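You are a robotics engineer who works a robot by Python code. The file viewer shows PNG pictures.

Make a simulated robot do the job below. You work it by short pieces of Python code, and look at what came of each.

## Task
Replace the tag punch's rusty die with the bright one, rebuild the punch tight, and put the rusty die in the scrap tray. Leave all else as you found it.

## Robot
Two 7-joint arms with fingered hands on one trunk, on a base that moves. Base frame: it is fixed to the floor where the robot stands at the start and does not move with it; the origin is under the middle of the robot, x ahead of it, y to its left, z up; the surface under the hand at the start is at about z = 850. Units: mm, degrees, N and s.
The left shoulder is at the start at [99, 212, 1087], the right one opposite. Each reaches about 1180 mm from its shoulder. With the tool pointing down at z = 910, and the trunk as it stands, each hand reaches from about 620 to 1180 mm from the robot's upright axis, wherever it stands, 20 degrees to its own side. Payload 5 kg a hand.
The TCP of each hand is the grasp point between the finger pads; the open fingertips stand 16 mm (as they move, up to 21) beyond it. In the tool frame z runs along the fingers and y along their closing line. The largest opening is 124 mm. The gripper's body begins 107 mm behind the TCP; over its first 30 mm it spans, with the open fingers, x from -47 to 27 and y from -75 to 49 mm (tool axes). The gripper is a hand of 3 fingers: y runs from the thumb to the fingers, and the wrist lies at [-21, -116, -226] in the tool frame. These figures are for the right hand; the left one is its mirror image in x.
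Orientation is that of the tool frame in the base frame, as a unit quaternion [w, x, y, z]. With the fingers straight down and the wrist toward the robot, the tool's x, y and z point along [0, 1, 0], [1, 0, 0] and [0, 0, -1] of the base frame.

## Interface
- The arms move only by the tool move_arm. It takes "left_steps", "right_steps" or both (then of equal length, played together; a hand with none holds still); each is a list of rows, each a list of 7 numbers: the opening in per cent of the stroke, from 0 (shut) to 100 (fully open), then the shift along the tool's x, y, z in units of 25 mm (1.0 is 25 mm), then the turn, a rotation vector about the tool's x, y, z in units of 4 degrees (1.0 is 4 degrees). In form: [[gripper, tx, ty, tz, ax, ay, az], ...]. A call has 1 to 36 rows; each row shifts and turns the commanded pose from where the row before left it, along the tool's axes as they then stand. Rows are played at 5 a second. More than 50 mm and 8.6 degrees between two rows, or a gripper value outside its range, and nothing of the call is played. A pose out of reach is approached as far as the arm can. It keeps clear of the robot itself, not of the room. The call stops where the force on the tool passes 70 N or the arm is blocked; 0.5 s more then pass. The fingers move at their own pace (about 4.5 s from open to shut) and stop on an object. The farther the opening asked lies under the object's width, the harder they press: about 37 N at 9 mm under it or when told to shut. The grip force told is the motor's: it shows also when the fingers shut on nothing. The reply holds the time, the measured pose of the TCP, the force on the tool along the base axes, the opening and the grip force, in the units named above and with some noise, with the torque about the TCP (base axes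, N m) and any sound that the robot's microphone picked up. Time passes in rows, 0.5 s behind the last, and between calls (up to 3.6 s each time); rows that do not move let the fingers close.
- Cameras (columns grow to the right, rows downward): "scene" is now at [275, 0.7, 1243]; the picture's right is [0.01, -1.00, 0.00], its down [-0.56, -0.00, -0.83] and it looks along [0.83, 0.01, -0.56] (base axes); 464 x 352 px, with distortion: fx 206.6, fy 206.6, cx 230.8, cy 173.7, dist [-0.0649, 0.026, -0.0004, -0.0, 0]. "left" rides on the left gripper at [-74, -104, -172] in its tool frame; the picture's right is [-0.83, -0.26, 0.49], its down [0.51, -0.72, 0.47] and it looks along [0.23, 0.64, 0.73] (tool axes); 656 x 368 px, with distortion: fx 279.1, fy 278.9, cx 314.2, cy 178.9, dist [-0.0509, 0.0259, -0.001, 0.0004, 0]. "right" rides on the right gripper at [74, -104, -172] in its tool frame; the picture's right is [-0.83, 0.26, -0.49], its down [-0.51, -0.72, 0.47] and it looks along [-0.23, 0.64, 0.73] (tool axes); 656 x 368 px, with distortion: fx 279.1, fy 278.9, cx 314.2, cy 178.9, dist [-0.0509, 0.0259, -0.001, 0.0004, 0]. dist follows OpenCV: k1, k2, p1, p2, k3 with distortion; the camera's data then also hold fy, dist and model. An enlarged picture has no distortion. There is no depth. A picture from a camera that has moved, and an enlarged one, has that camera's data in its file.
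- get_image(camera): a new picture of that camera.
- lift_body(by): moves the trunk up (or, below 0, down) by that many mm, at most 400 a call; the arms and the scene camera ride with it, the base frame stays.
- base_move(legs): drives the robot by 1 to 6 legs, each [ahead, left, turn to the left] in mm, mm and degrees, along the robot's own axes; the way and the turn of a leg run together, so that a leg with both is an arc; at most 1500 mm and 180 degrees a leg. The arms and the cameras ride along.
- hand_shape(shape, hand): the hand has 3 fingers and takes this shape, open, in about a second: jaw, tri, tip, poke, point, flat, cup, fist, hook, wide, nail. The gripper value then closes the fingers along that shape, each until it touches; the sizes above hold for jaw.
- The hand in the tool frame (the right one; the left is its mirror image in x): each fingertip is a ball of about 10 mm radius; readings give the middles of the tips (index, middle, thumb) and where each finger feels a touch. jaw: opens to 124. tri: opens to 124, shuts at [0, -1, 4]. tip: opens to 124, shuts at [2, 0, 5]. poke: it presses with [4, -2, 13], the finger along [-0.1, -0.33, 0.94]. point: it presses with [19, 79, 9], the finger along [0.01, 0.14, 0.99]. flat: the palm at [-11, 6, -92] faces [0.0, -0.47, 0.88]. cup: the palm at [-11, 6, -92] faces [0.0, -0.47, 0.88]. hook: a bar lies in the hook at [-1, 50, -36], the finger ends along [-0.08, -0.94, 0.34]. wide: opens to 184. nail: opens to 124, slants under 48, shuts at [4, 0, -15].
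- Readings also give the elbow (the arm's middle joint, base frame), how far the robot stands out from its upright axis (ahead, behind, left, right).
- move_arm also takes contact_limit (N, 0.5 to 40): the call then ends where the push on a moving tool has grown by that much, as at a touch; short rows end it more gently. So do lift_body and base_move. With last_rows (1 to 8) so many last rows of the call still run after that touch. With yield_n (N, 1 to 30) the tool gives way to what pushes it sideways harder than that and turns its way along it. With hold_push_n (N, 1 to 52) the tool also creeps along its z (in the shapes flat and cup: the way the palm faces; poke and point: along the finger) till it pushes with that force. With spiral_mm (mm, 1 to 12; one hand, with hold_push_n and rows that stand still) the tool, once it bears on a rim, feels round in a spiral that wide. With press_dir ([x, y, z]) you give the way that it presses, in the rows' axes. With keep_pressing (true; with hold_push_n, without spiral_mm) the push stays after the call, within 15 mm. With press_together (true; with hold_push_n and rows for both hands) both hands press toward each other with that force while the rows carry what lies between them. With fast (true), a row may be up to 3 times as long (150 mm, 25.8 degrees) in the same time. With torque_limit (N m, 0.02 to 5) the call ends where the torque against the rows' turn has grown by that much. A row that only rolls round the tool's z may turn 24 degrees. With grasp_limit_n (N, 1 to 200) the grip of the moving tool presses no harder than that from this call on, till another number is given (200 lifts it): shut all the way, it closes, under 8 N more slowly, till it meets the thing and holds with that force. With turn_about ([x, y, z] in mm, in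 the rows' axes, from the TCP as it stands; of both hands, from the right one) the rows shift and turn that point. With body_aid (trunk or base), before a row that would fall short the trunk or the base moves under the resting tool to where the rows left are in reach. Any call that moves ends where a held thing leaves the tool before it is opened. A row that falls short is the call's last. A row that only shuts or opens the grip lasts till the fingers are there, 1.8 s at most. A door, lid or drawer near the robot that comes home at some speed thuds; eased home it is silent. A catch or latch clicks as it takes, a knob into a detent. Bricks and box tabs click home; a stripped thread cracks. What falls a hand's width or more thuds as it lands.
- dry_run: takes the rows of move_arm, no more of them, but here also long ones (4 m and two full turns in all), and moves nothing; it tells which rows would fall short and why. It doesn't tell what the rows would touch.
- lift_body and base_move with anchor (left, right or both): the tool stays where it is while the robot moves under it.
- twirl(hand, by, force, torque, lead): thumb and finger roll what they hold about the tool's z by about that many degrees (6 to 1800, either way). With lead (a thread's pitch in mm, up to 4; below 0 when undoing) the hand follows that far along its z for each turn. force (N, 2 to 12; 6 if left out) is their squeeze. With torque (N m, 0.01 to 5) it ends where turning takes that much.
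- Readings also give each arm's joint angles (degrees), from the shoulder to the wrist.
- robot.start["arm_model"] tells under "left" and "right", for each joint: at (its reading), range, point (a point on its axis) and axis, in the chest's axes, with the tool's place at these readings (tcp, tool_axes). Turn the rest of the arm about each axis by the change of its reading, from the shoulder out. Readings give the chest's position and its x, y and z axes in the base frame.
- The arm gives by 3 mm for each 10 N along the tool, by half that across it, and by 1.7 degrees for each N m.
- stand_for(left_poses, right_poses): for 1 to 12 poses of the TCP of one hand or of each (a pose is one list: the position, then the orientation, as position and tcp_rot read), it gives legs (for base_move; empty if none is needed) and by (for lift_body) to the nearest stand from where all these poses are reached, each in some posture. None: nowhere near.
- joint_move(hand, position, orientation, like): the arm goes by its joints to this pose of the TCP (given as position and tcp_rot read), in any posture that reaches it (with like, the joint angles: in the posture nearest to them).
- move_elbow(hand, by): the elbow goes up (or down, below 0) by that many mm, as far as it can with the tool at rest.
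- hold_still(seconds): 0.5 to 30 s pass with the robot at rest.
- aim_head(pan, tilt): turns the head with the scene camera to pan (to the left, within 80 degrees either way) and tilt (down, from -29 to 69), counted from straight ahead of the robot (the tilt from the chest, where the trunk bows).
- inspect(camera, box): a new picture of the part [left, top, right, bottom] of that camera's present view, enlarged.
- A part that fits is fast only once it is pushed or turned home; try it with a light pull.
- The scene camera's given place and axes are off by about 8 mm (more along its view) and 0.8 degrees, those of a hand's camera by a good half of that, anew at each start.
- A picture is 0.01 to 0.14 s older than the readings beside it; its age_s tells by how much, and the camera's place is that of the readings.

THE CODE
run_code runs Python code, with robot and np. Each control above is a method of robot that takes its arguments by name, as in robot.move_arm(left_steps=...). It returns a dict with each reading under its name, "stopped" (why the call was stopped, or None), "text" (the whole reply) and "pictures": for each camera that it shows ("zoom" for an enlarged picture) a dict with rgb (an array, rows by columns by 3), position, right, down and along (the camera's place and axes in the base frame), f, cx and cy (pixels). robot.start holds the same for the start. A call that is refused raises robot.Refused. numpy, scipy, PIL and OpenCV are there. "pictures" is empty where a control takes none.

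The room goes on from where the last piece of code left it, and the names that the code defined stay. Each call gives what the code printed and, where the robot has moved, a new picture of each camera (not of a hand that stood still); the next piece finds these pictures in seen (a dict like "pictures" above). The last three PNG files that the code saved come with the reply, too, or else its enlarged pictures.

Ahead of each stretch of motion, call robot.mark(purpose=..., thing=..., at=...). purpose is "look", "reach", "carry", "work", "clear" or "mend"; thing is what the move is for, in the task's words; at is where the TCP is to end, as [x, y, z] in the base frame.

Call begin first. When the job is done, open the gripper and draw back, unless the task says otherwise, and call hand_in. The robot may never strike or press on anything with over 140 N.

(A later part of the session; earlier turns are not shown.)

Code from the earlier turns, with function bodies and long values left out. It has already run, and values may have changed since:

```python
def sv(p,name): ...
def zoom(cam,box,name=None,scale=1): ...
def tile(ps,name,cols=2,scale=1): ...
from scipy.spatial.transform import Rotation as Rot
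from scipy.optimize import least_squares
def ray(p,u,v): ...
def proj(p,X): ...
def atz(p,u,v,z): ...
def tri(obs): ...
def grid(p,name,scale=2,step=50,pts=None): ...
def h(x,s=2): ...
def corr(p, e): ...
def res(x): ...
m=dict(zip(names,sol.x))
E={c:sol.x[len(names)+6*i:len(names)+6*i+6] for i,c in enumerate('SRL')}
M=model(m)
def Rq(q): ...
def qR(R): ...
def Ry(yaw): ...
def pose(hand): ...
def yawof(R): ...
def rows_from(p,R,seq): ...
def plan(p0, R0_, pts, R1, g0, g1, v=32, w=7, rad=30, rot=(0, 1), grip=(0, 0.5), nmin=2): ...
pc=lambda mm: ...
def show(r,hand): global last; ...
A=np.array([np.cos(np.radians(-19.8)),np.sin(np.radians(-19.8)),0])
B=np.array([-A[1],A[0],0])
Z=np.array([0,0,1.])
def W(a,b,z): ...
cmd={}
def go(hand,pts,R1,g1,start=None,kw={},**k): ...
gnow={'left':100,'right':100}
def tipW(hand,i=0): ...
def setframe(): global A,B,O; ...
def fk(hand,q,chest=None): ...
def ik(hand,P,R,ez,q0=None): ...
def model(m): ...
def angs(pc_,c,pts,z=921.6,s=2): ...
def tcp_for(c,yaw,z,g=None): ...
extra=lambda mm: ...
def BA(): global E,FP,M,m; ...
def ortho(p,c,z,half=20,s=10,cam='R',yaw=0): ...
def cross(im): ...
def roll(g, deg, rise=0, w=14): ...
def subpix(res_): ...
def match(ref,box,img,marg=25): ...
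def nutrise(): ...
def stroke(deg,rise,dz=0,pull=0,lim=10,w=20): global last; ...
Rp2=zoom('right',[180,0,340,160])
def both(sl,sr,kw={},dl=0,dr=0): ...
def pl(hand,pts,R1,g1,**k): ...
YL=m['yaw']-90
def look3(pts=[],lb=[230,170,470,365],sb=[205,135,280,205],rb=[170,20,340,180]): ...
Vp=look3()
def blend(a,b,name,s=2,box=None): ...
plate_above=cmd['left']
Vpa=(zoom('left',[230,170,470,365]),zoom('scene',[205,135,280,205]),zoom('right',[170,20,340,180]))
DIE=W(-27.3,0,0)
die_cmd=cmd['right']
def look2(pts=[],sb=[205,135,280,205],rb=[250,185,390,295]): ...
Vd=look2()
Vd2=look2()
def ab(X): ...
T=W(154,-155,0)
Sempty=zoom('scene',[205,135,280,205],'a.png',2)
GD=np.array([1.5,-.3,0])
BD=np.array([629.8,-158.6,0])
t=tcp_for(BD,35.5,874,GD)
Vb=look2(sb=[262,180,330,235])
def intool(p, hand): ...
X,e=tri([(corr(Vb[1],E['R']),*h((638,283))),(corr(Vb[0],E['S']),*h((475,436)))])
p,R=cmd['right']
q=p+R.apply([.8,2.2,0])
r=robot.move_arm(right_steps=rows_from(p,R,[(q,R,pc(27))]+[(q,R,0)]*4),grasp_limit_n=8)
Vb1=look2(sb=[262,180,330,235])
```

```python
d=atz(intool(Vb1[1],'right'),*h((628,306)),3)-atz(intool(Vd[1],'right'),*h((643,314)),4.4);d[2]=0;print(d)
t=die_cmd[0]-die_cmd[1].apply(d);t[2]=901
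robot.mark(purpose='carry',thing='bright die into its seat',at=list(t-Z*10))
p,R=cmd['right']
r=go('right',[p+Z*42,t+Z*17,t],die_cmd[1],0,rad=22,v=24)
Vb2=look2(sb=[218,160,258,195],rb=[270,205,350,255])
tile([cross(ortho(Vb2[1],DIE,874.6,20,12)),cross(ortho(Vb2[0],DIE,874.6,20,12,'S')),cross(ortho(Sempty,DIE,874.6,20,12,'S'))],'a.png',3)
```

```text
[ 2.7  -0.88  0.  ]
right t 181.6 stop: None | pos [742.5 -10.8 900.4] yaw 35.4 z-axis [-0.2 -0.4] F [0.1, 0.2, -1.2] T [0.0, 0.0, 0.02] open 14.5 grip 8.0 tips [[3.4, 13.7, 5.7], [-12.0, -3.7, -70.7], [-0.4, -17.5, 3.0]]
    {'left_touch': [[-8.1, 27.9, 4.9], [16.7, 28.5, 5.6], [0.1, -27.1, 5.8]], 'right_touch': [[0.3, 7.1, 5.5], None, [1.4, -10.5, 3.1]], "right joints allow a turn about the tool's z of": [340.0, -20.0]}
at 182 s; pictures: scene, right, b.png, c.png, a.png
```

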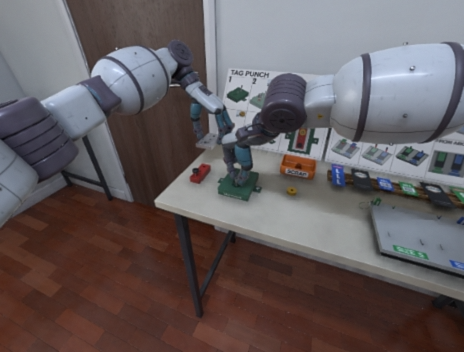

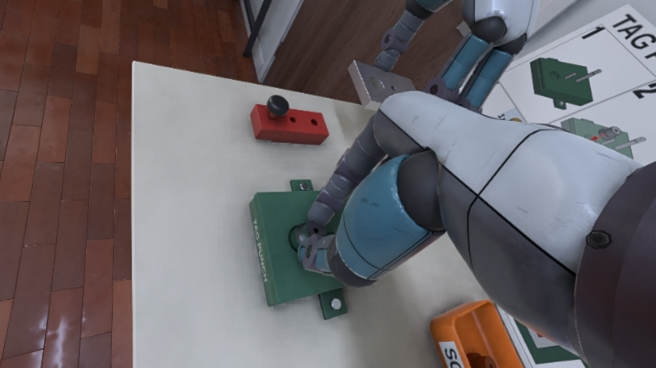

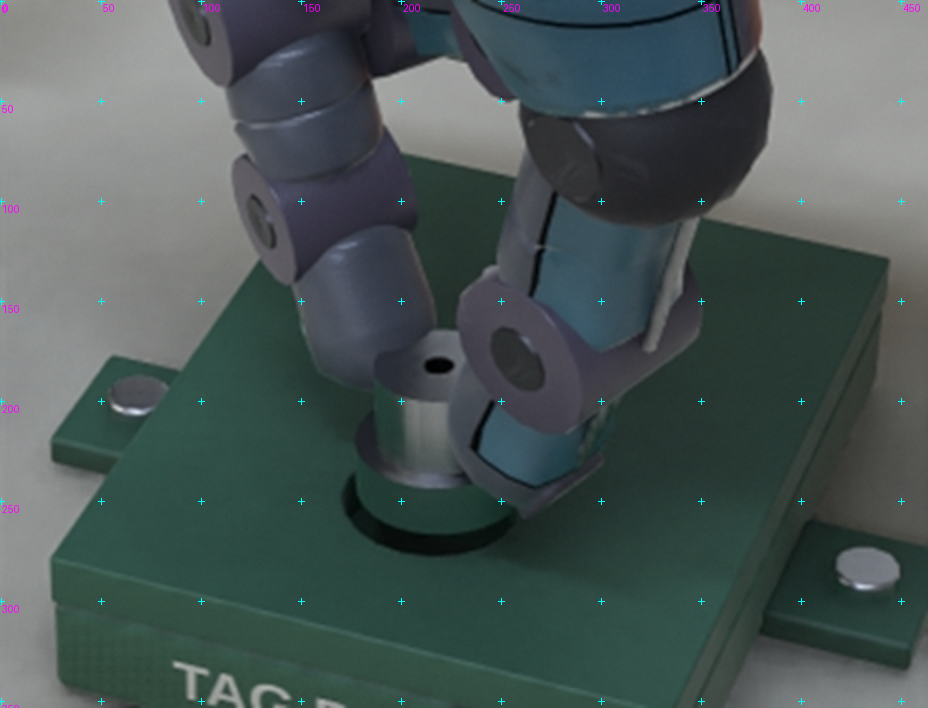

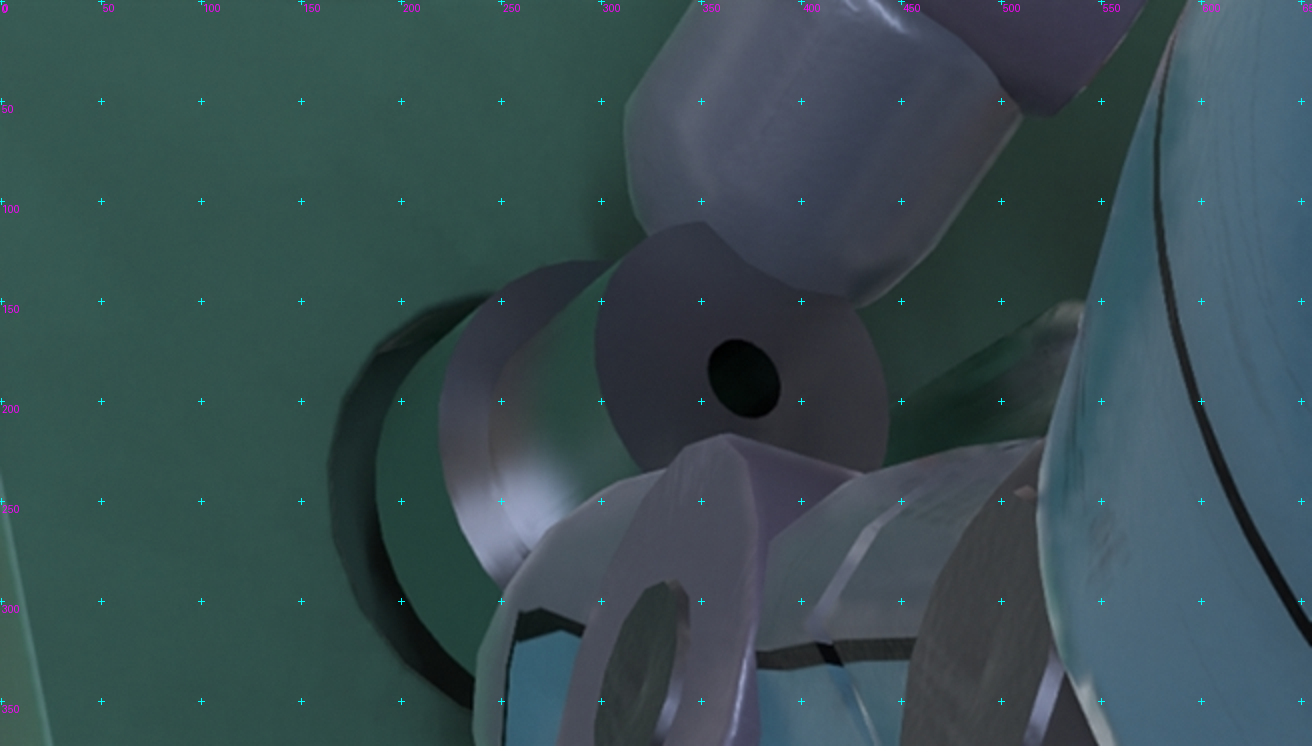

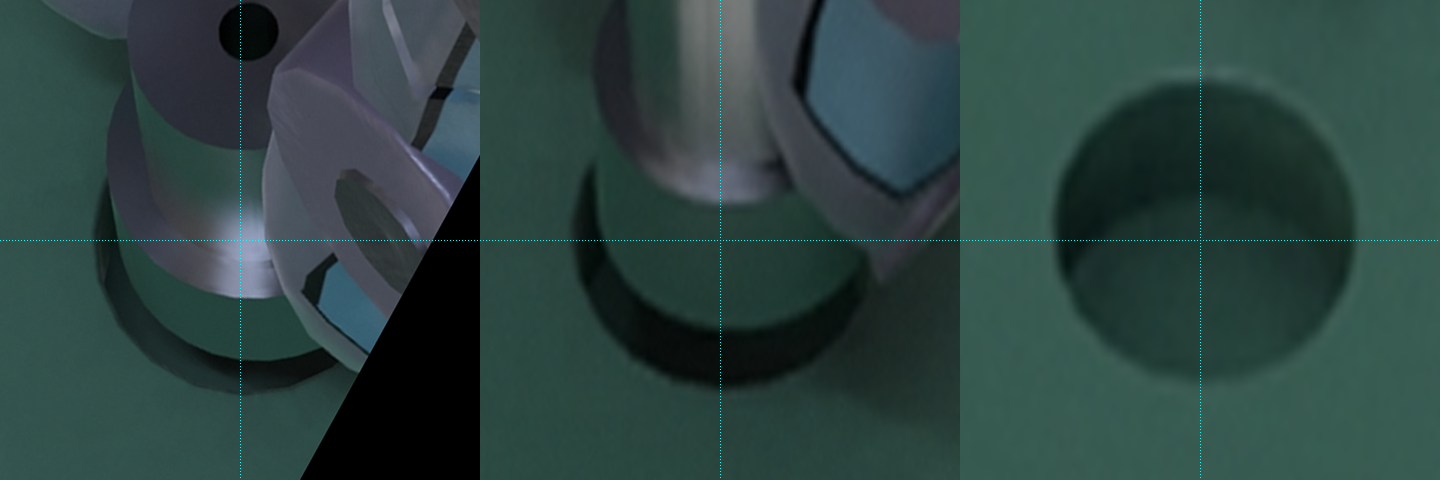

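```python
p,R=cmd['right'];q=p+np.array([0,1.1,0])
seq=[(q-Z*k,R,0) for k in (.7,1.5,2.5,3.5,4.5,5.5,7,8.5,9.5,10.5)]
r=robot.move_arm(right_steps=rows_from(p,R,seq),contact_limit=4);show(r,'right');cmd['right']=None if r['stopped'] else seq[-1][:2]
Vb3=look2(sb=[218,160,258,195],rb=[270,205,350,255])
```

```text
right t 183.7 stop: None | pos [741.9  -9.6 890.9] yaw 35.4 z-axis [-0.  -0.5] F [-0.5, 0.8, 3.4] T [0.04, 0.01, 0.01] open 14.5 grip 8.3 tips [[3.4, 13.7, 5.7], [-12.0, -3.7, -70.7], [-0.4, -17.5, 3.0]]
    {'left_touch': [[-7.6, 28.3, 4.1], [16.1, 28.7, 4.8], [-0.6, -27.7, 6.2]], 'right_touch': [[2.5, 10.3, 9.7], None, [2.2, -10.3, 3.0]], "right joints allow a turn about the tool's z of": [340.0, -20.0]}
at 184 s; pictures: scene, right, b.png, c.png
```

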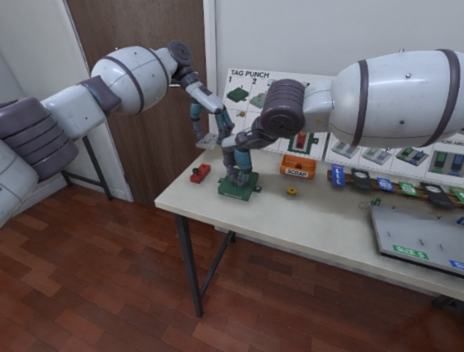

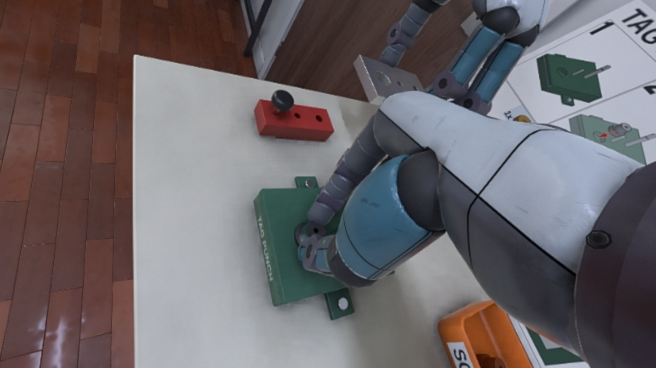

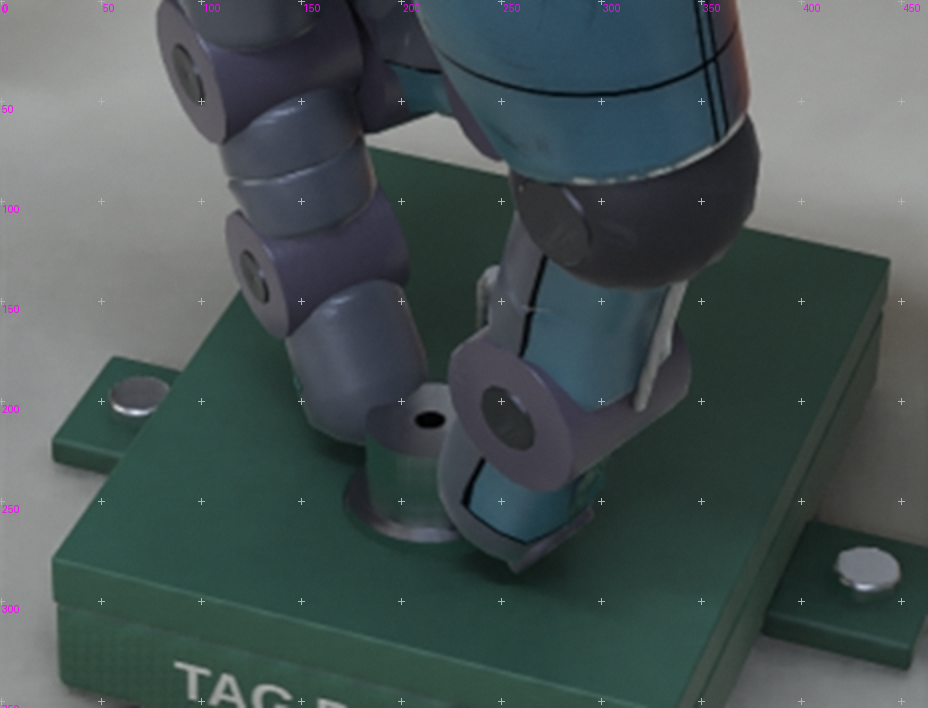

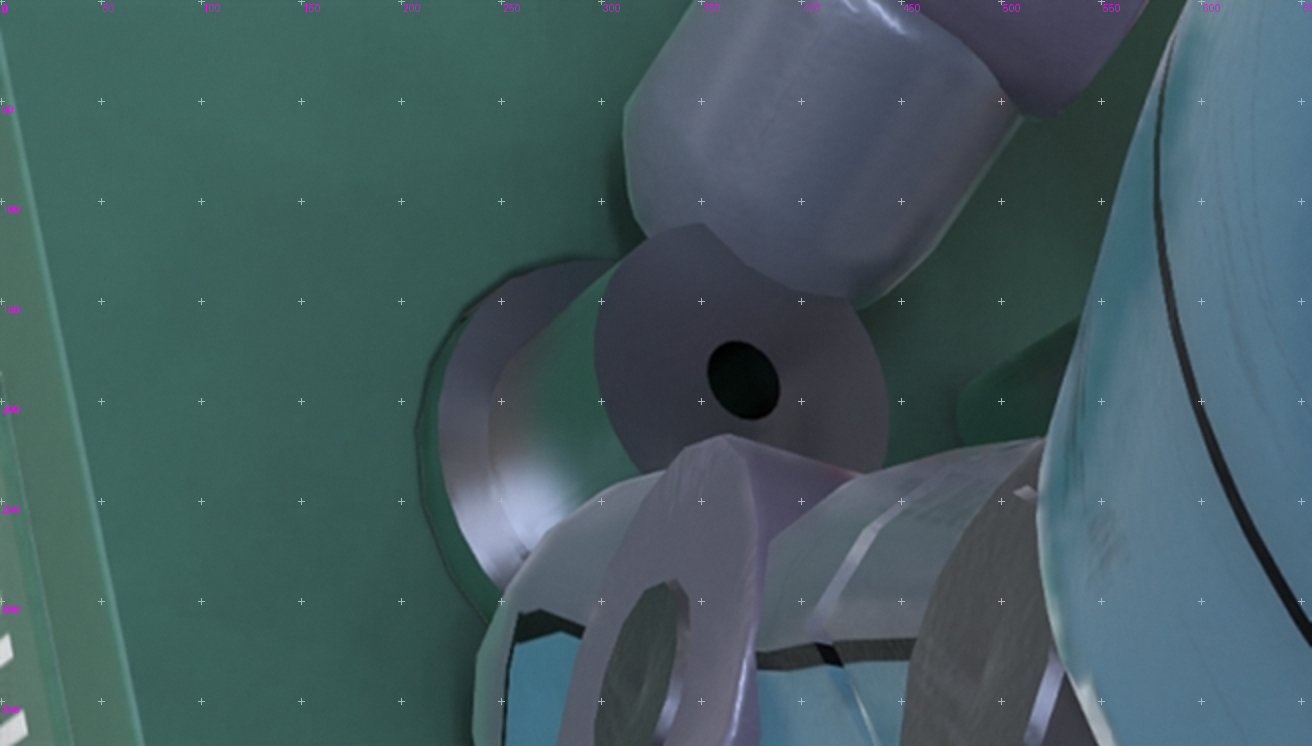

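```python
robot.mark(purpose='clear',thing='bright die',at=[731.9,-166.6,915.])
p,R=cmd['right']
r=robot.move_arm(right_steps=rows_from(p,R,[(p+Z*.5,R,pc(27)),(p+Z*.5,R,pc(27))]));show(r,'right');cmd['right']=(p+Z*.5,R);gnow['right']=pc(27)
Vb4=look2(sb=[218,160,258,195],rb=[270,205,350,255])
```

```text
right t 185.4 stop: None | pos [741.7  -9.6 891.2] yaw 35.4 z-axis [-0.1 -0.5] F [-0.7, -0.3, 3.2] T [0.08, -0.07, 0.0] open 30.5 grip 0.0 tips [[1.5, 26.1, 5.2], [-12.2, -4.0, -57.7], [0.2, -24.9, 3.2]]
    {'left_touch': [[-8.7, 27.6, 5.2], [16.0, 29.5, 5.0], [0.3, -26.8, 4.5]], 'right_touch': [[5.9, 28.7, 17.4], None, None], "right joints allow a turn about the tool's z of": [340.0, -20.0]}
at 185 s; pictures: scene, right, b.png, c.png
```

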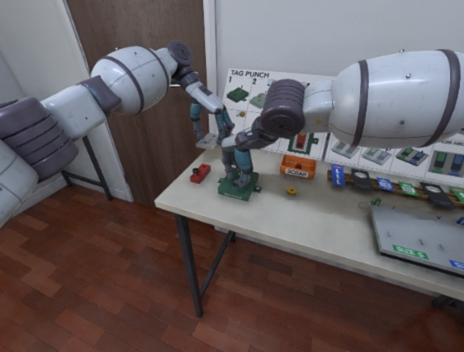

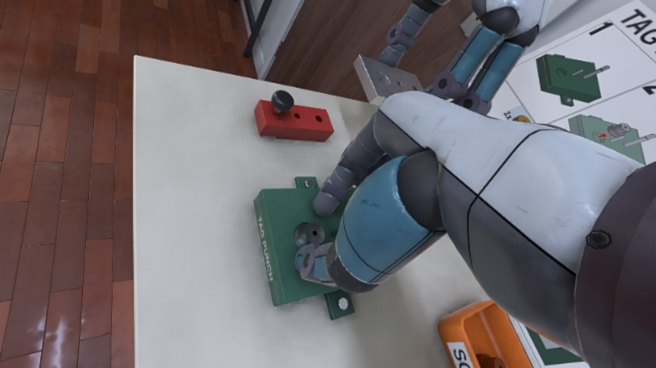

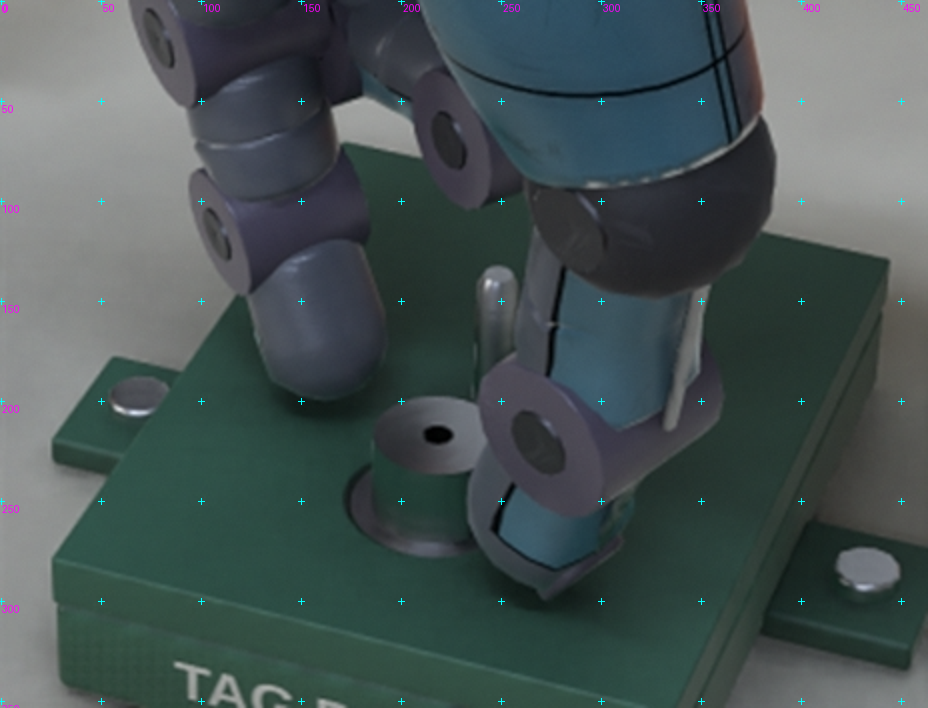

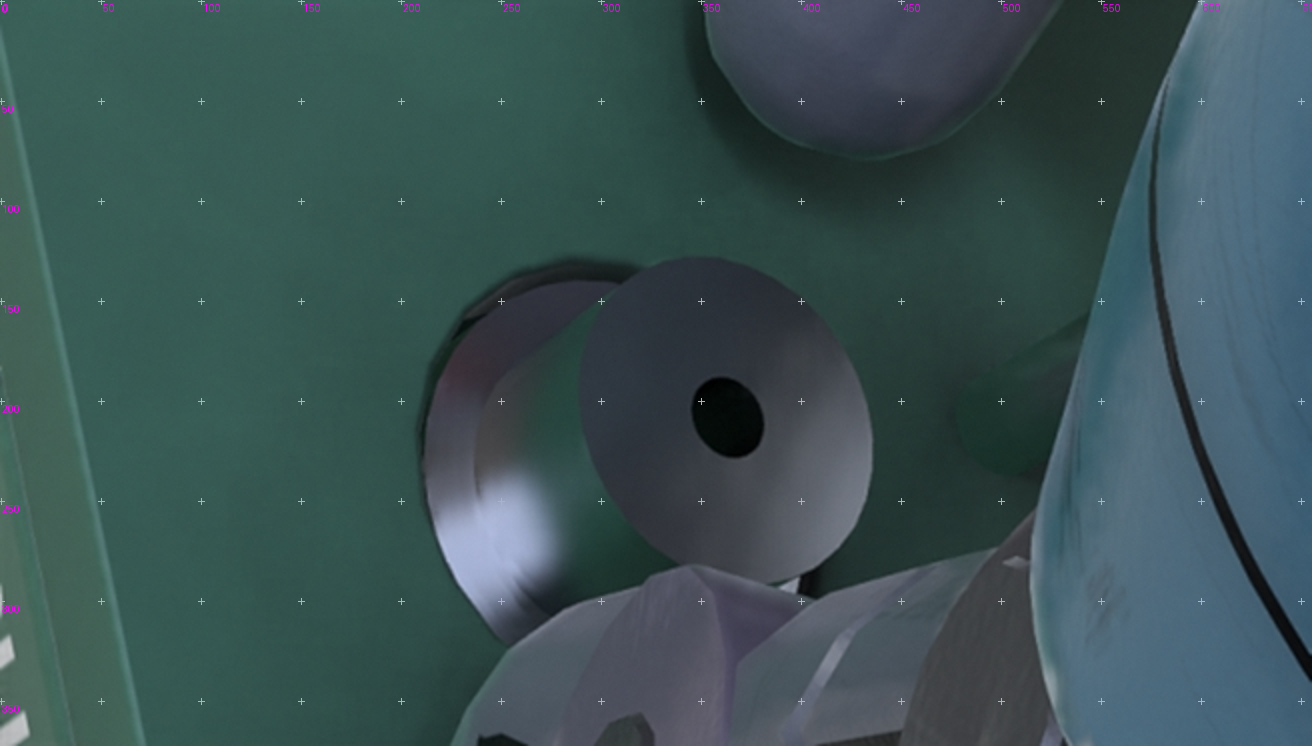

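```python
p,R=cmd['right']
robot.mark(purpose='carry',thing='steel plate onto stud, pin and die',at=[765.3,-18.7,890.4])
r=both(pl('left',[plate_above[0]],None,0,v=24),pl('right',[p+Z*38,np.array([731.9,-166.6,915.])],Ry(35.5),pc(36),rad=18,v=24,grip=(.3,1)),dl=6)
V6=look3();blend(Vpa[0],V6[0],'a.png');blend(Vpa[1],V6[1],'c.png',3)
```

```text
left t 189.0 stop: None | pos [765.1 -19.  942.2] yaw -110.1 z-axis [0.  0.1] F [-0.3, 0.1, -1.0] T [-0.03, 0.01, 0.03] open 49.9 grip 13.6 tips [[-8.1, 34.8, 5.1], [16.7, 36.6, 4.1], [-0.1, -35.2, 4.2]]
    {'left_touch': [[-8.0, 27.6, 5.0], [16.0, 29.5, 5.0], [0.3, -27.4, 5.6]], "left joints allow a turn about the tool's z of": [110.0, -240.0], "right joints allow a turn about the tool's z of": [340.0, -10.0]}
right t 189.0 stop: None | pos [ 732.4 -167.3  914.3] yaw 35.3 z-axis [-0.1 -0.1] F [0.6, -0.7, 0.1] T [0.0, 0.02, 0.0] open 37.8 grip 0.1 tips [[1.2, 27.7, 5.8], [-13.6, -4.0, -57.5], [0.3, -28.3, 2.8]]
    {'left_touch': [[-8.0, 27.6, 5.0], [16.0, 29.5, 5.0], [0.3, -27.4, 5.6]], "left joints allow a turn about the tool's z of": [110.0, -240.0], "right joints allow a turn about the tool's z of": [340.0, -10.0]}
elbows [537.4, 405.2, 1067.2] [375.1, -594.7, 1178.9]
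at 189 s; pictures: scene, right, left, b.png, a.png, c.png
```

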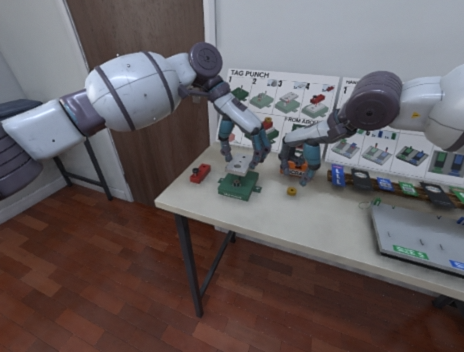

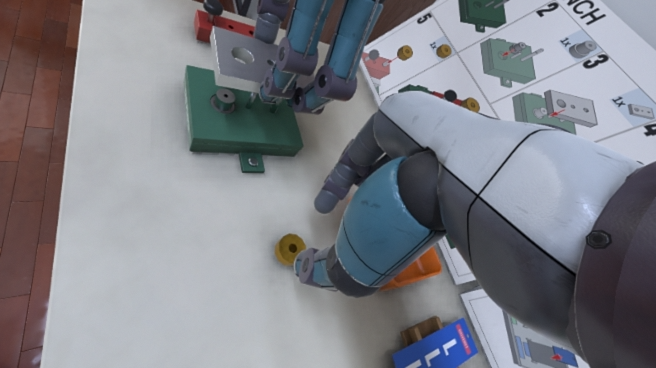

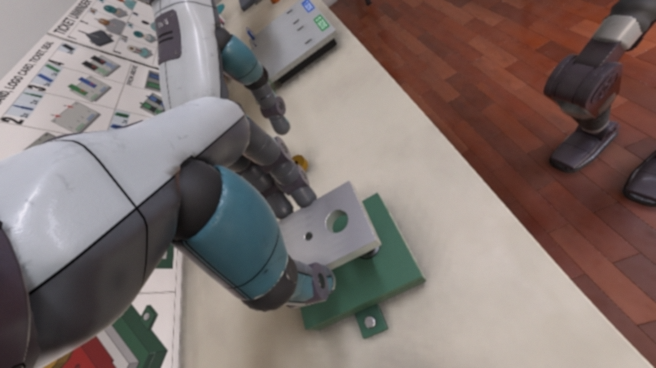

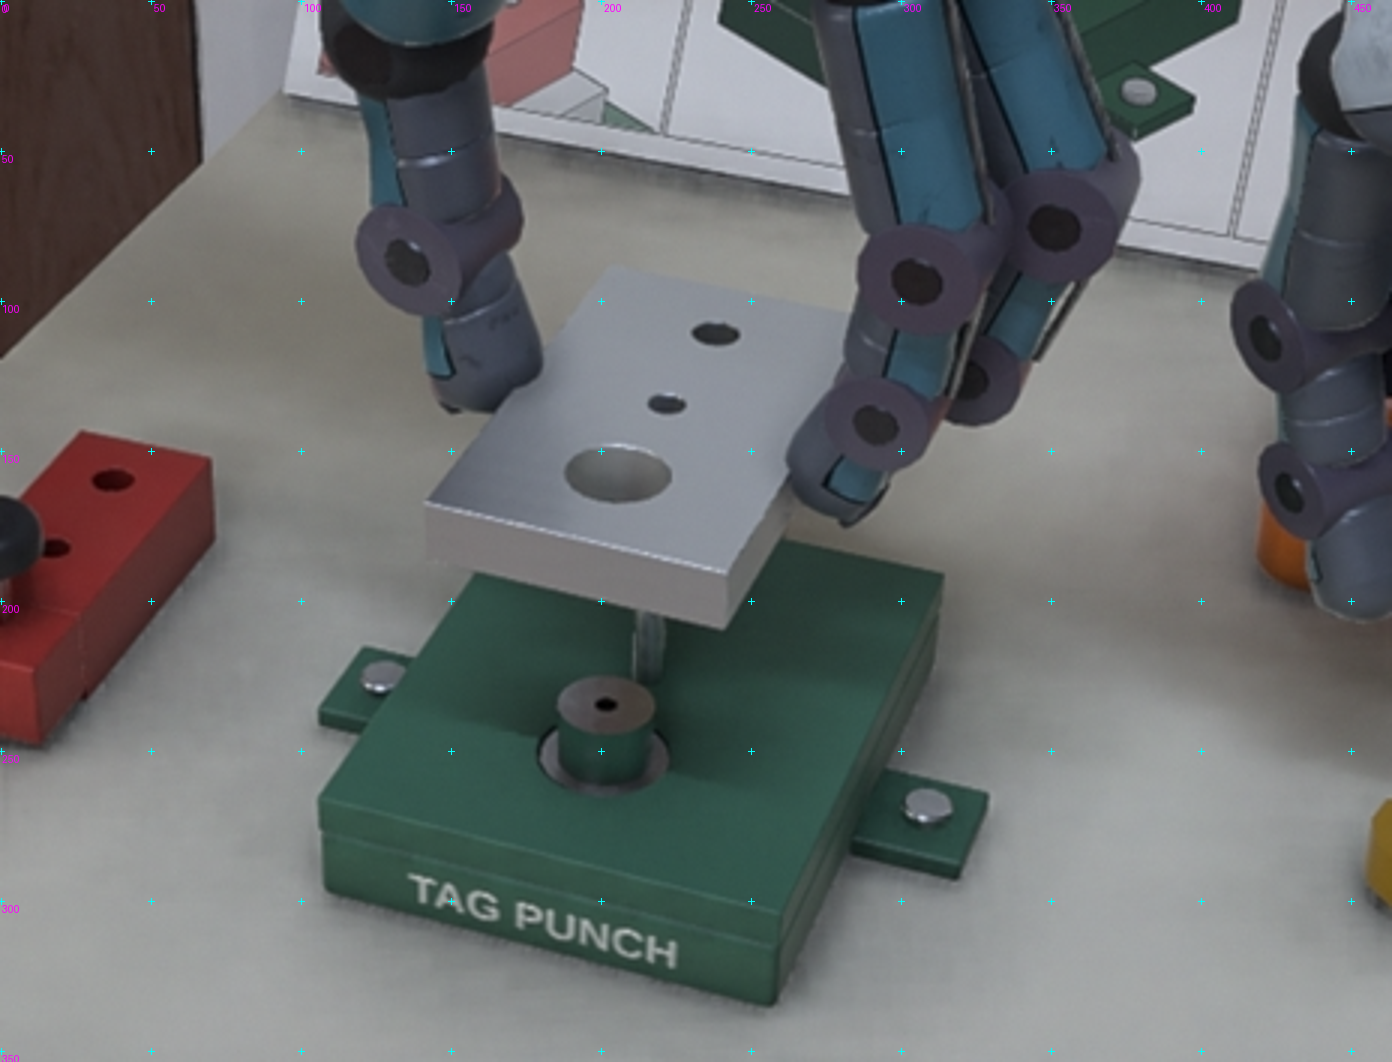

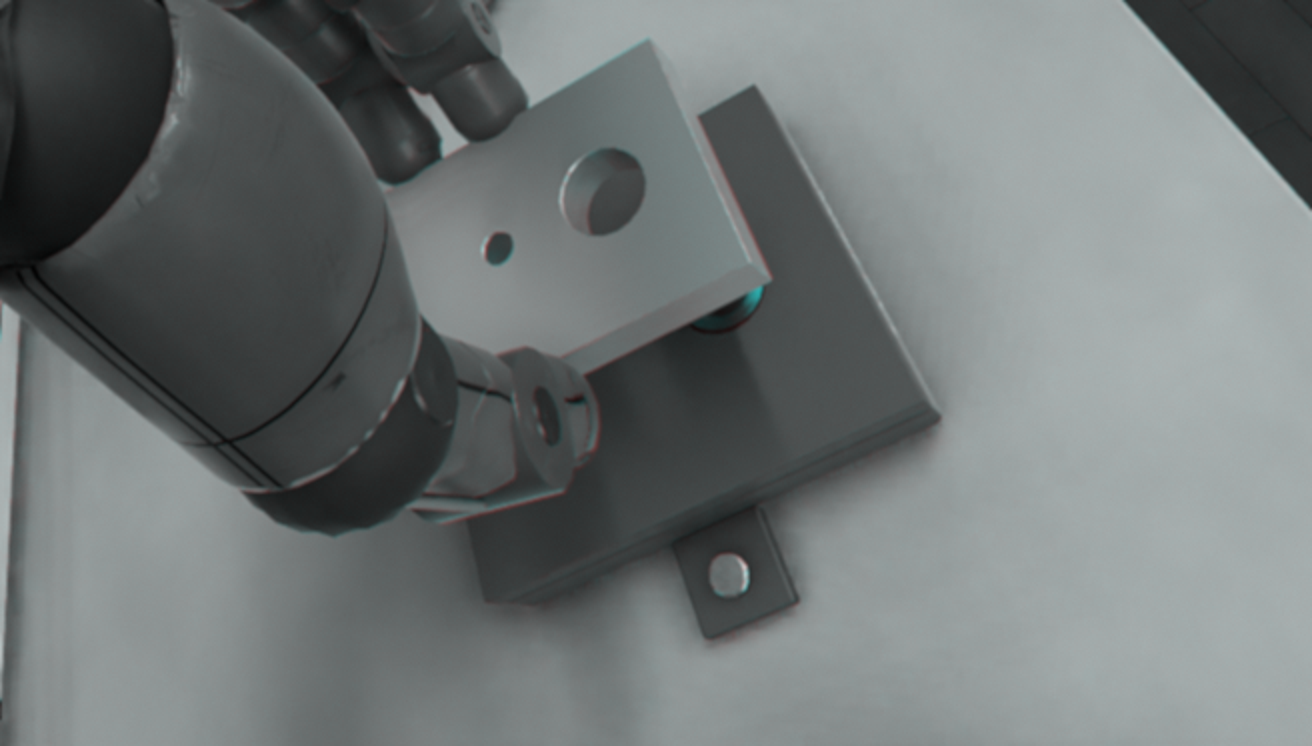

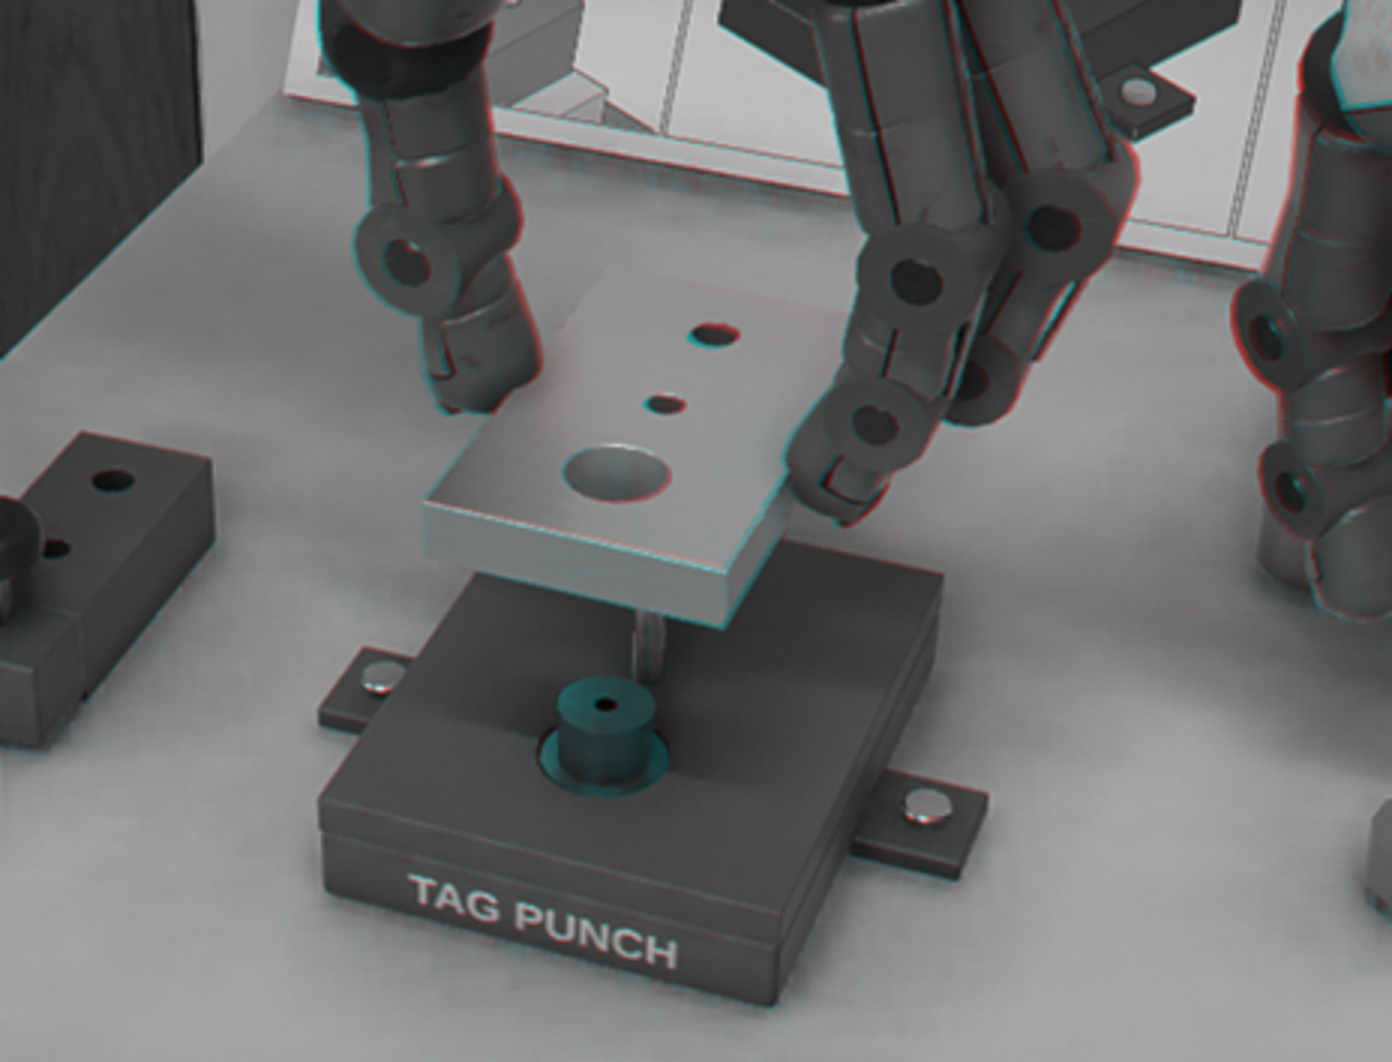

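```python
V6=look3(lb=[285,175,440,345],sb=[212,145,270,205],rb=[175,10,325,180])
```

```text
at 189 s; pictures: a.png, b.png, c.png
```

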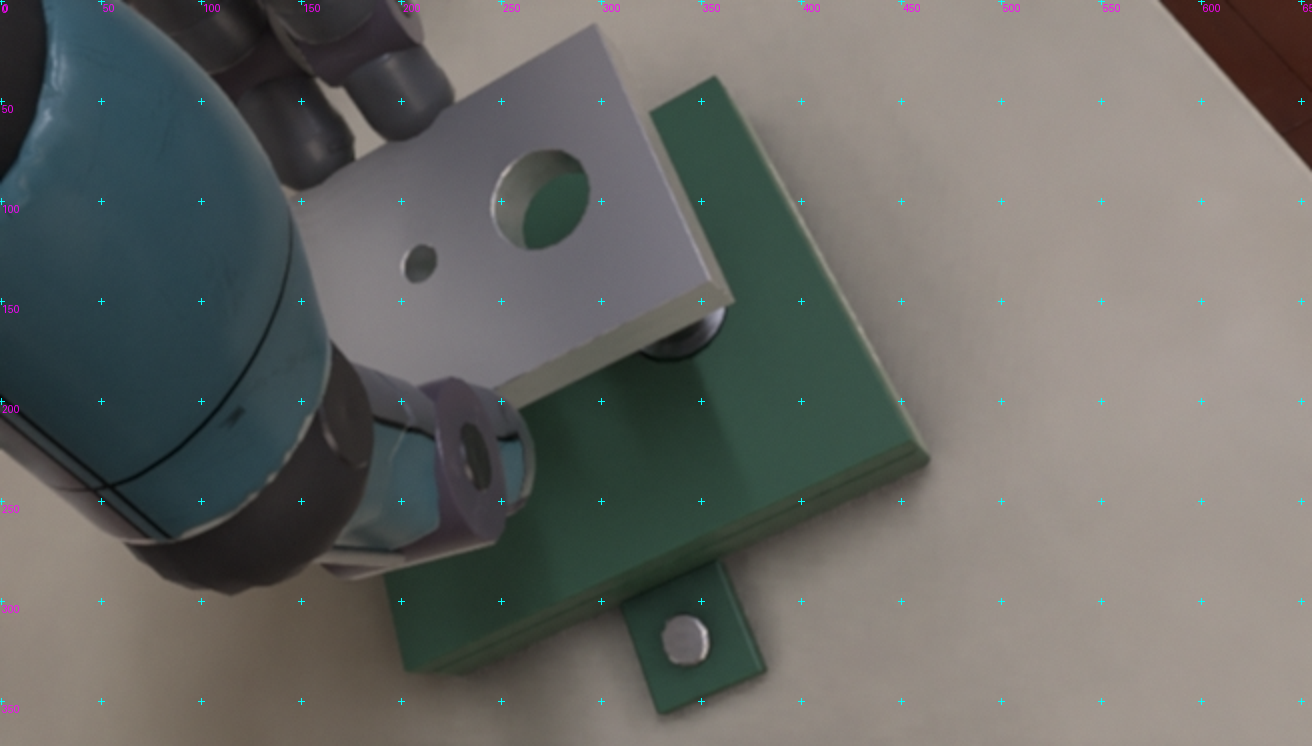

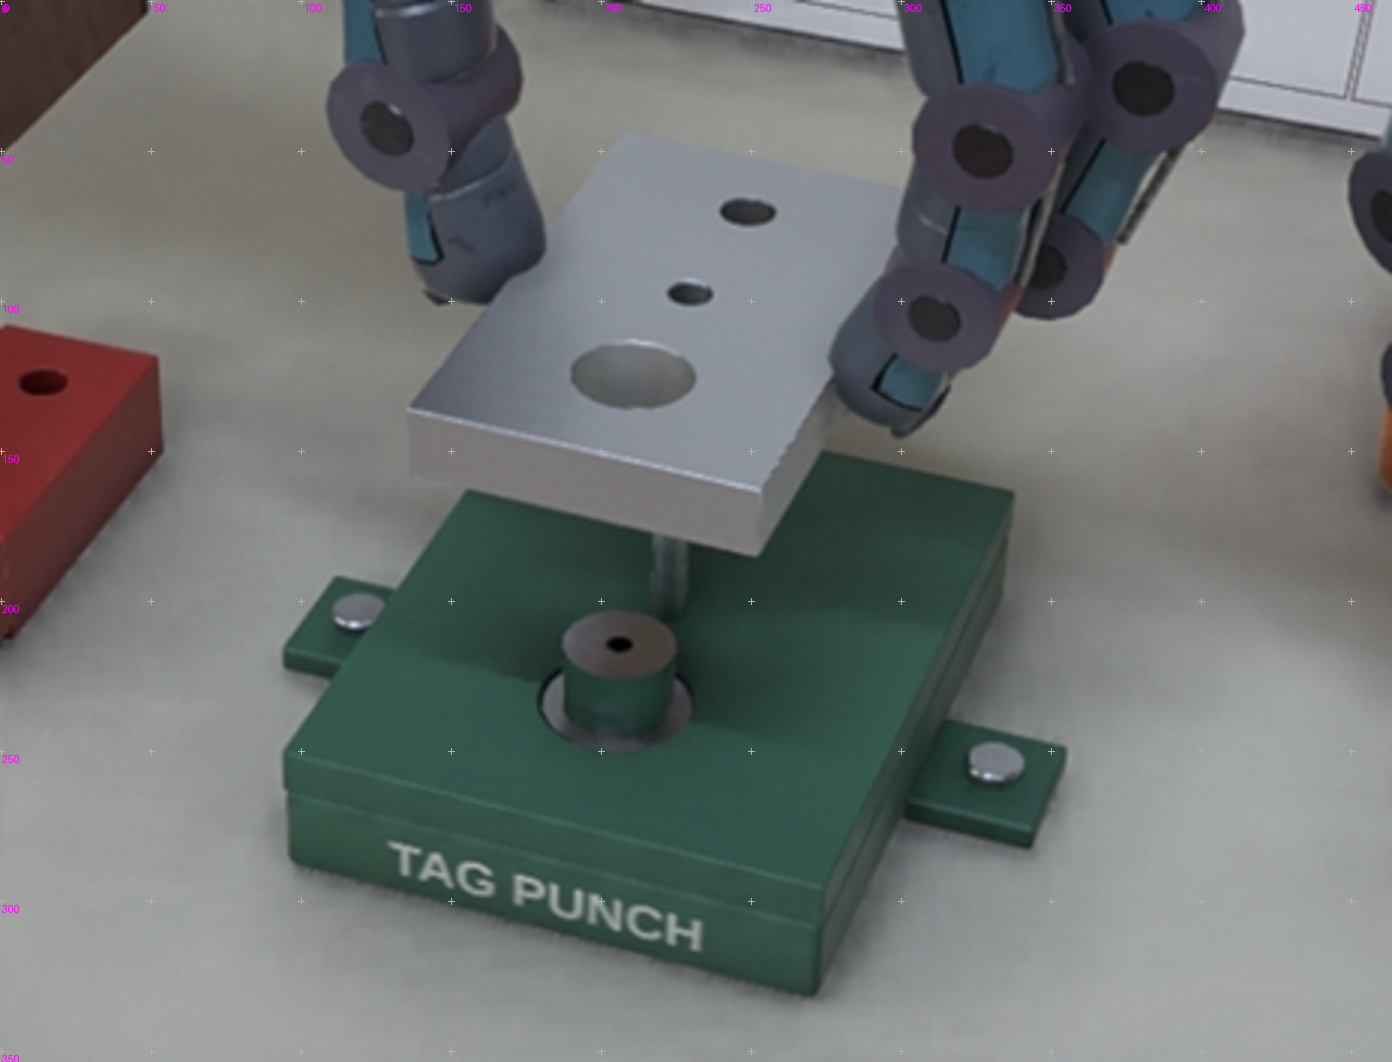

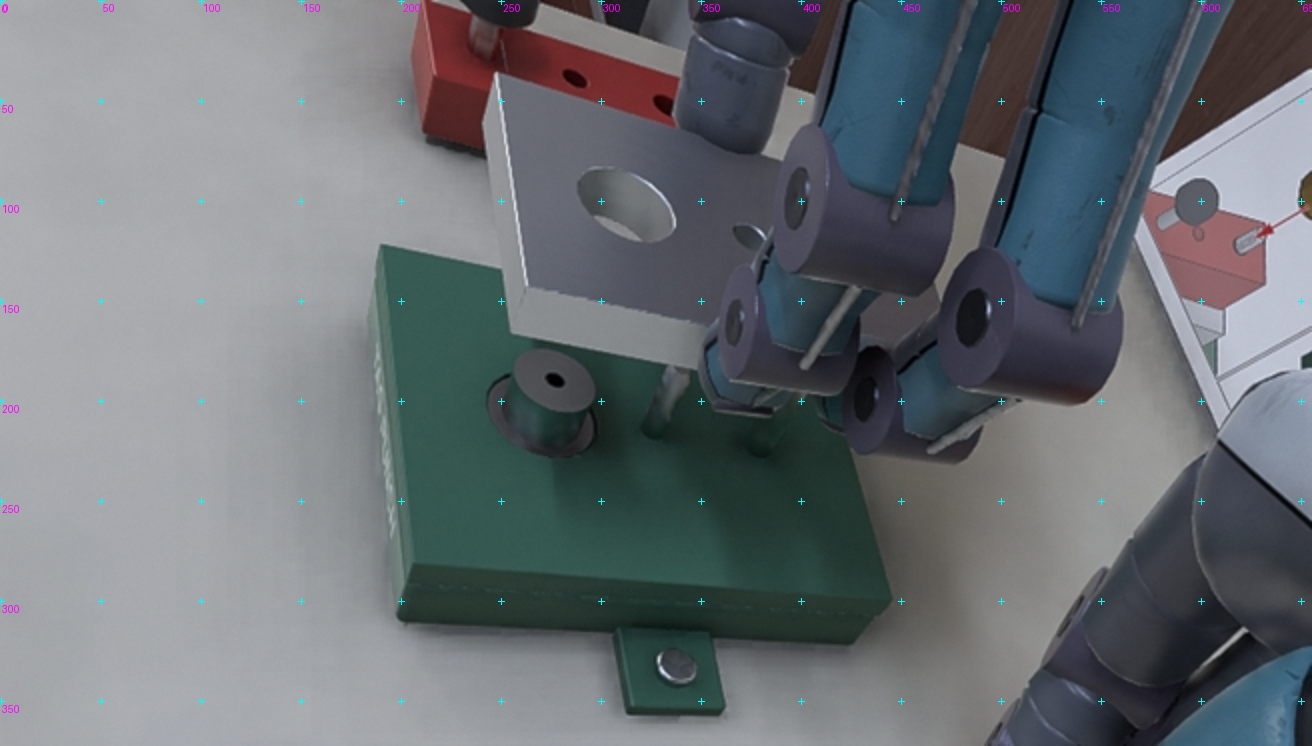

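```python
BASEK=('bFL','bFR','bBL','bBR','boL','boR')
MM=dict(M);zt=m['zb']+m['pt'];zr=zt+m['rt']
MM.update(hS=W(28.7,0,zt),hP=W(.9,0,zt),hD=W(-26.6,0,zt),rS=W(28.7,0,zr),rP=W(.9,0,zr))
def fitpart(obs,z0=0,keys=('hS','hP','hD'),thick=11.8):
    c0=W(0,0,zt)
    def tr(x,X): return Rot.from_rotvec(np.radians(x[3]*A+x[4]*B+x[5]*Z)).apply(X-c0)+c0+x[0]*A+x[1]*B+x[2]*Z
    def res(x):
        r=[]
        for j,(c,p,s,ob) in enumerate(obs):
            d=x[6+6*j:12+6*j];q=corr(p,E[c]+d);r+=list(d[:3]/1.5)+list(d[3:]/.2)
            for k,uv in ob.items(): r+=list((proj(q,MM[k] if k in BASEK else tr(x,MM[k]))-h(uv,s))/.6)
        return np.array(r)
    s=least_squares(res,np.r_[0,0,z0,np.zeros(3+6*len(obs))]);x=s.x
    print('da,db,dz,rot a,b,z',x[:6],'rms %.2f'%np.sqrt(np.mean(s.fun**2)))
    for k in keys: X=MM[k]-Z*thick;d=tr(x,X)-X;print(' ',k,'lower mouth',np.array([d@A,d@B,d[2]]))
    return x[:6]
fitpart([('L',V6[0],2,dict(bFR=(716,76),bFL=(910,437),bBL=(405,669),boL=(686,640),pFR=(594,24),pFL=(711,280),qFL=(734,301),hD=(541,199),hP=(419,263))),
('S',V6[1],3,dict(bFL=(283,751),bFR=(823,887),bBR=(1015,492),boL=(359,609),boR=(996,761),pFL=(408,409),pFR=(761,489),qFR=(758,557),pBL=(625,134),hS=(748,211),hP=(690,292),hD=(633,373))),
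('R',V6[2],2,dict(bFL=(381,244),bFR=(414,563),bBR=(892,600),boR=(678,665),pFL=(496,73),pFR=(527,288),qFR=(512,333),qFL=(483,121),hD=(627,204)))],50)
fitpart([('L',Vp[0],2,dict(bFL=(864,337),bBL=(352,580),boL=(635,549),pFR=(654,39),pFL=(752,264),qFL=(769,281),hD=(602,192),hP=(495,245))),
('S',Vp[1],3,dict(bFL=(319,799),bFR=(779,914),boL=(385,677),boR=(929,806),pFL=(418,737),pFR=(704,808),qFR=(702,857),pBL=(601,483),hS=(698,557),hP=(650,631),hD=(602,704))),
('R',Vp[2],2,dict(bFL=(343,219),bFR=(376,556),bBR=(882,594),boR=(655,663),pFL=(409,239),pFR=(429,448),qFR=(419,485),hD=(526,357)))],0)
```

```text
da,db,dz,rot a,b,z [ 0.55 -1.09 50.75  0.4   0.31 -0.66] rms 1.08
  hS lower mouth [ 0.48 -1.34 50.59]
  hP lower mouth [ 0.48 -1.02 50.74]
  hD lower mouth [ 0.49 -0.71 50.89]
da,db,dz,rot a,b,z [-0.02 -0.12  0.63  0.11 -0.08 -1.24] rms 1.12
  hS lower mouth [-0.01 -0.72  0.67]
  hP lower mouth [-0.01 -0.12  0.63]
  hD lower mouth [0.   0.48 0.6 ]
at 189 s; pictures: none, as the robot has not moved
```

```python
def reg(c,p,s,ob):
    def res(d):
        q=corr(p,E[c]+d);return np.r_[d[:3]/1.0,d[3:]/.1,np.ravel([(proj(q,MM[k])-h(uv,s))/.6 for k,uv in ob.items()])]
    so=least_squares(res,np.zeros(6));print(c,so.x,'res',np.round(so.fun[6:]*.6,1));return corr(p,E[c]+so.x)
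qL=reg('L',V6[0],2,dict(bFR=(716,76),bFL=(910,437),bBL=(405,669),boL=(686,640)))
qS=reg('S',V6[1],3,dict(bFL=(283,751),bFR=(823,887),bBR=(1015,492),boL=(359,609),boR=(996,761)))
qR_=reg('R',V6[2],2,dict(bFL=(381,244),bFR=(414,563),bBR=(892,600),boR=(678,665)))
X,e=tri([(qL,*h((541,199))),(qS,*h((633,373),3)),(qR_,*h((627,204)))]);print('die hole',ab(X),e);zz=X[2]
X,e=tri([(qS,*h((620,644),3)),(qR_,*h((555,380)))]);print('die',ab(X),e)
X,e=tri([(qL,*h((419,263))),(qS,*h((690,292),3))]);print('pin hole',ab(X),e)
print('stud hole',ab(atz(qS,*h((748,211),3),zz)))
pS=reg('S',Vp[1],3,dict(bFL=(319,799),bFR=(779,914),boL=(385,677),boR=(929,806)))
pR=reg('R',Rp2,2,dict(bFL=(355,144),bFR=(400,503),bBR=(953,578),boR=(707,647)))
X,e=tri([(pS,*h((702,413),3)),(pR,*h((887,231)))]);print('stud top',ab(X),e)
print('stud at plate',ab(atz(pS,*h((698,557),3),zt)),'pin',ab(atz(pS,*h((650,631),3),zt)))
```

```text
L [-0.42 -0.19 -2.03 -0.01 -0.01  0.02] res [ 0.2 -0.5  0.4  0.1 -0.2  0.5 -0.4 -0.2]
S [ 0.11 -0.11 -0.05  0.03 -0.01 -0.05] res [ 0.1  0.3  0.1  0.1 -0.3 -0.  -0.1 -0.1  0.2 -0.3]
R [-0.2  -0.45 -0.53  0.01  0.   -0.03] res [-0.2  0.4 -0.1 -0.4  0.5 -0.3 -0.2  0.2]
die hole [-24.83  -0.59 937.41] [0.1, 0.1, 0.0]
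die [-26.08  -0.46 886.88] [0.1, 0.1]
pin hole [  1.29  -1.1  937.36] [0.0, 0.0]
stud hole [ 28.97  -1.71 937.41]
S [ 0.3  -0.13 -0.42  0.03 -0.01 -0.01] res [-0.  -0.   0.6  0.3 -0.6 -0.2 -0.1 -0.1]
R [ 1.08 -1.37 -0.18  0.06  0.05 -0.01] res [-0.2  0.2  0.2 -0.1  0.4 -0.1 -0.2 -0.1]
stud top [ 27.93  -0.05 920.11] [0.3, 0.3]
stud at plate [ 28.49  -0.52 886.46] pin [  0.6    0.08 886.46]
at 189 s; pictures: none, as the robot has not moved
```

```python
p,R=cmd['left'];q=p-.8*A+.95*B;R2_=Ry(YL+1.2)
seq=[(q-Z*k,R2_,0) for k in (1,2.5,4,5.5,7,9,12,16,21,25,28,30,32,34,36)]
r=robot.move_arm(left_steps=rows_from(p,R,seq),contact_limit=5);show(r,'left');cmd['left']=None if r['stopped'] else seq[-1][:2]
V7=look3(lb=[285,175,440,345],sb=[212,145,270,205],rb=[175,10,325,180])
```

```text
left t 192.4 stop: None | pos [765.5 -16.7 904.9] yaw -109.1 z-axis [0.1 0.1] F [0.5, -0.8, -1.0] T [0.0, -0.01, -0.01] open 50.2 grip 13.9 tips [[-8.1, 34.8, 5.1], [16.7, 36.6, 4.1], [0.9, -35.3, 4.0]]
    {'left_touch': [[-7.9, 29.2, 5.3], [17.0, 29.2, 3.9], [-0.1, -27.2, 5.0]], "left joints allow a turn about the tool's z of": [120.0, -220.0]}
at 192 s; pictures: scene, left, a.png, b.png, c.png
```

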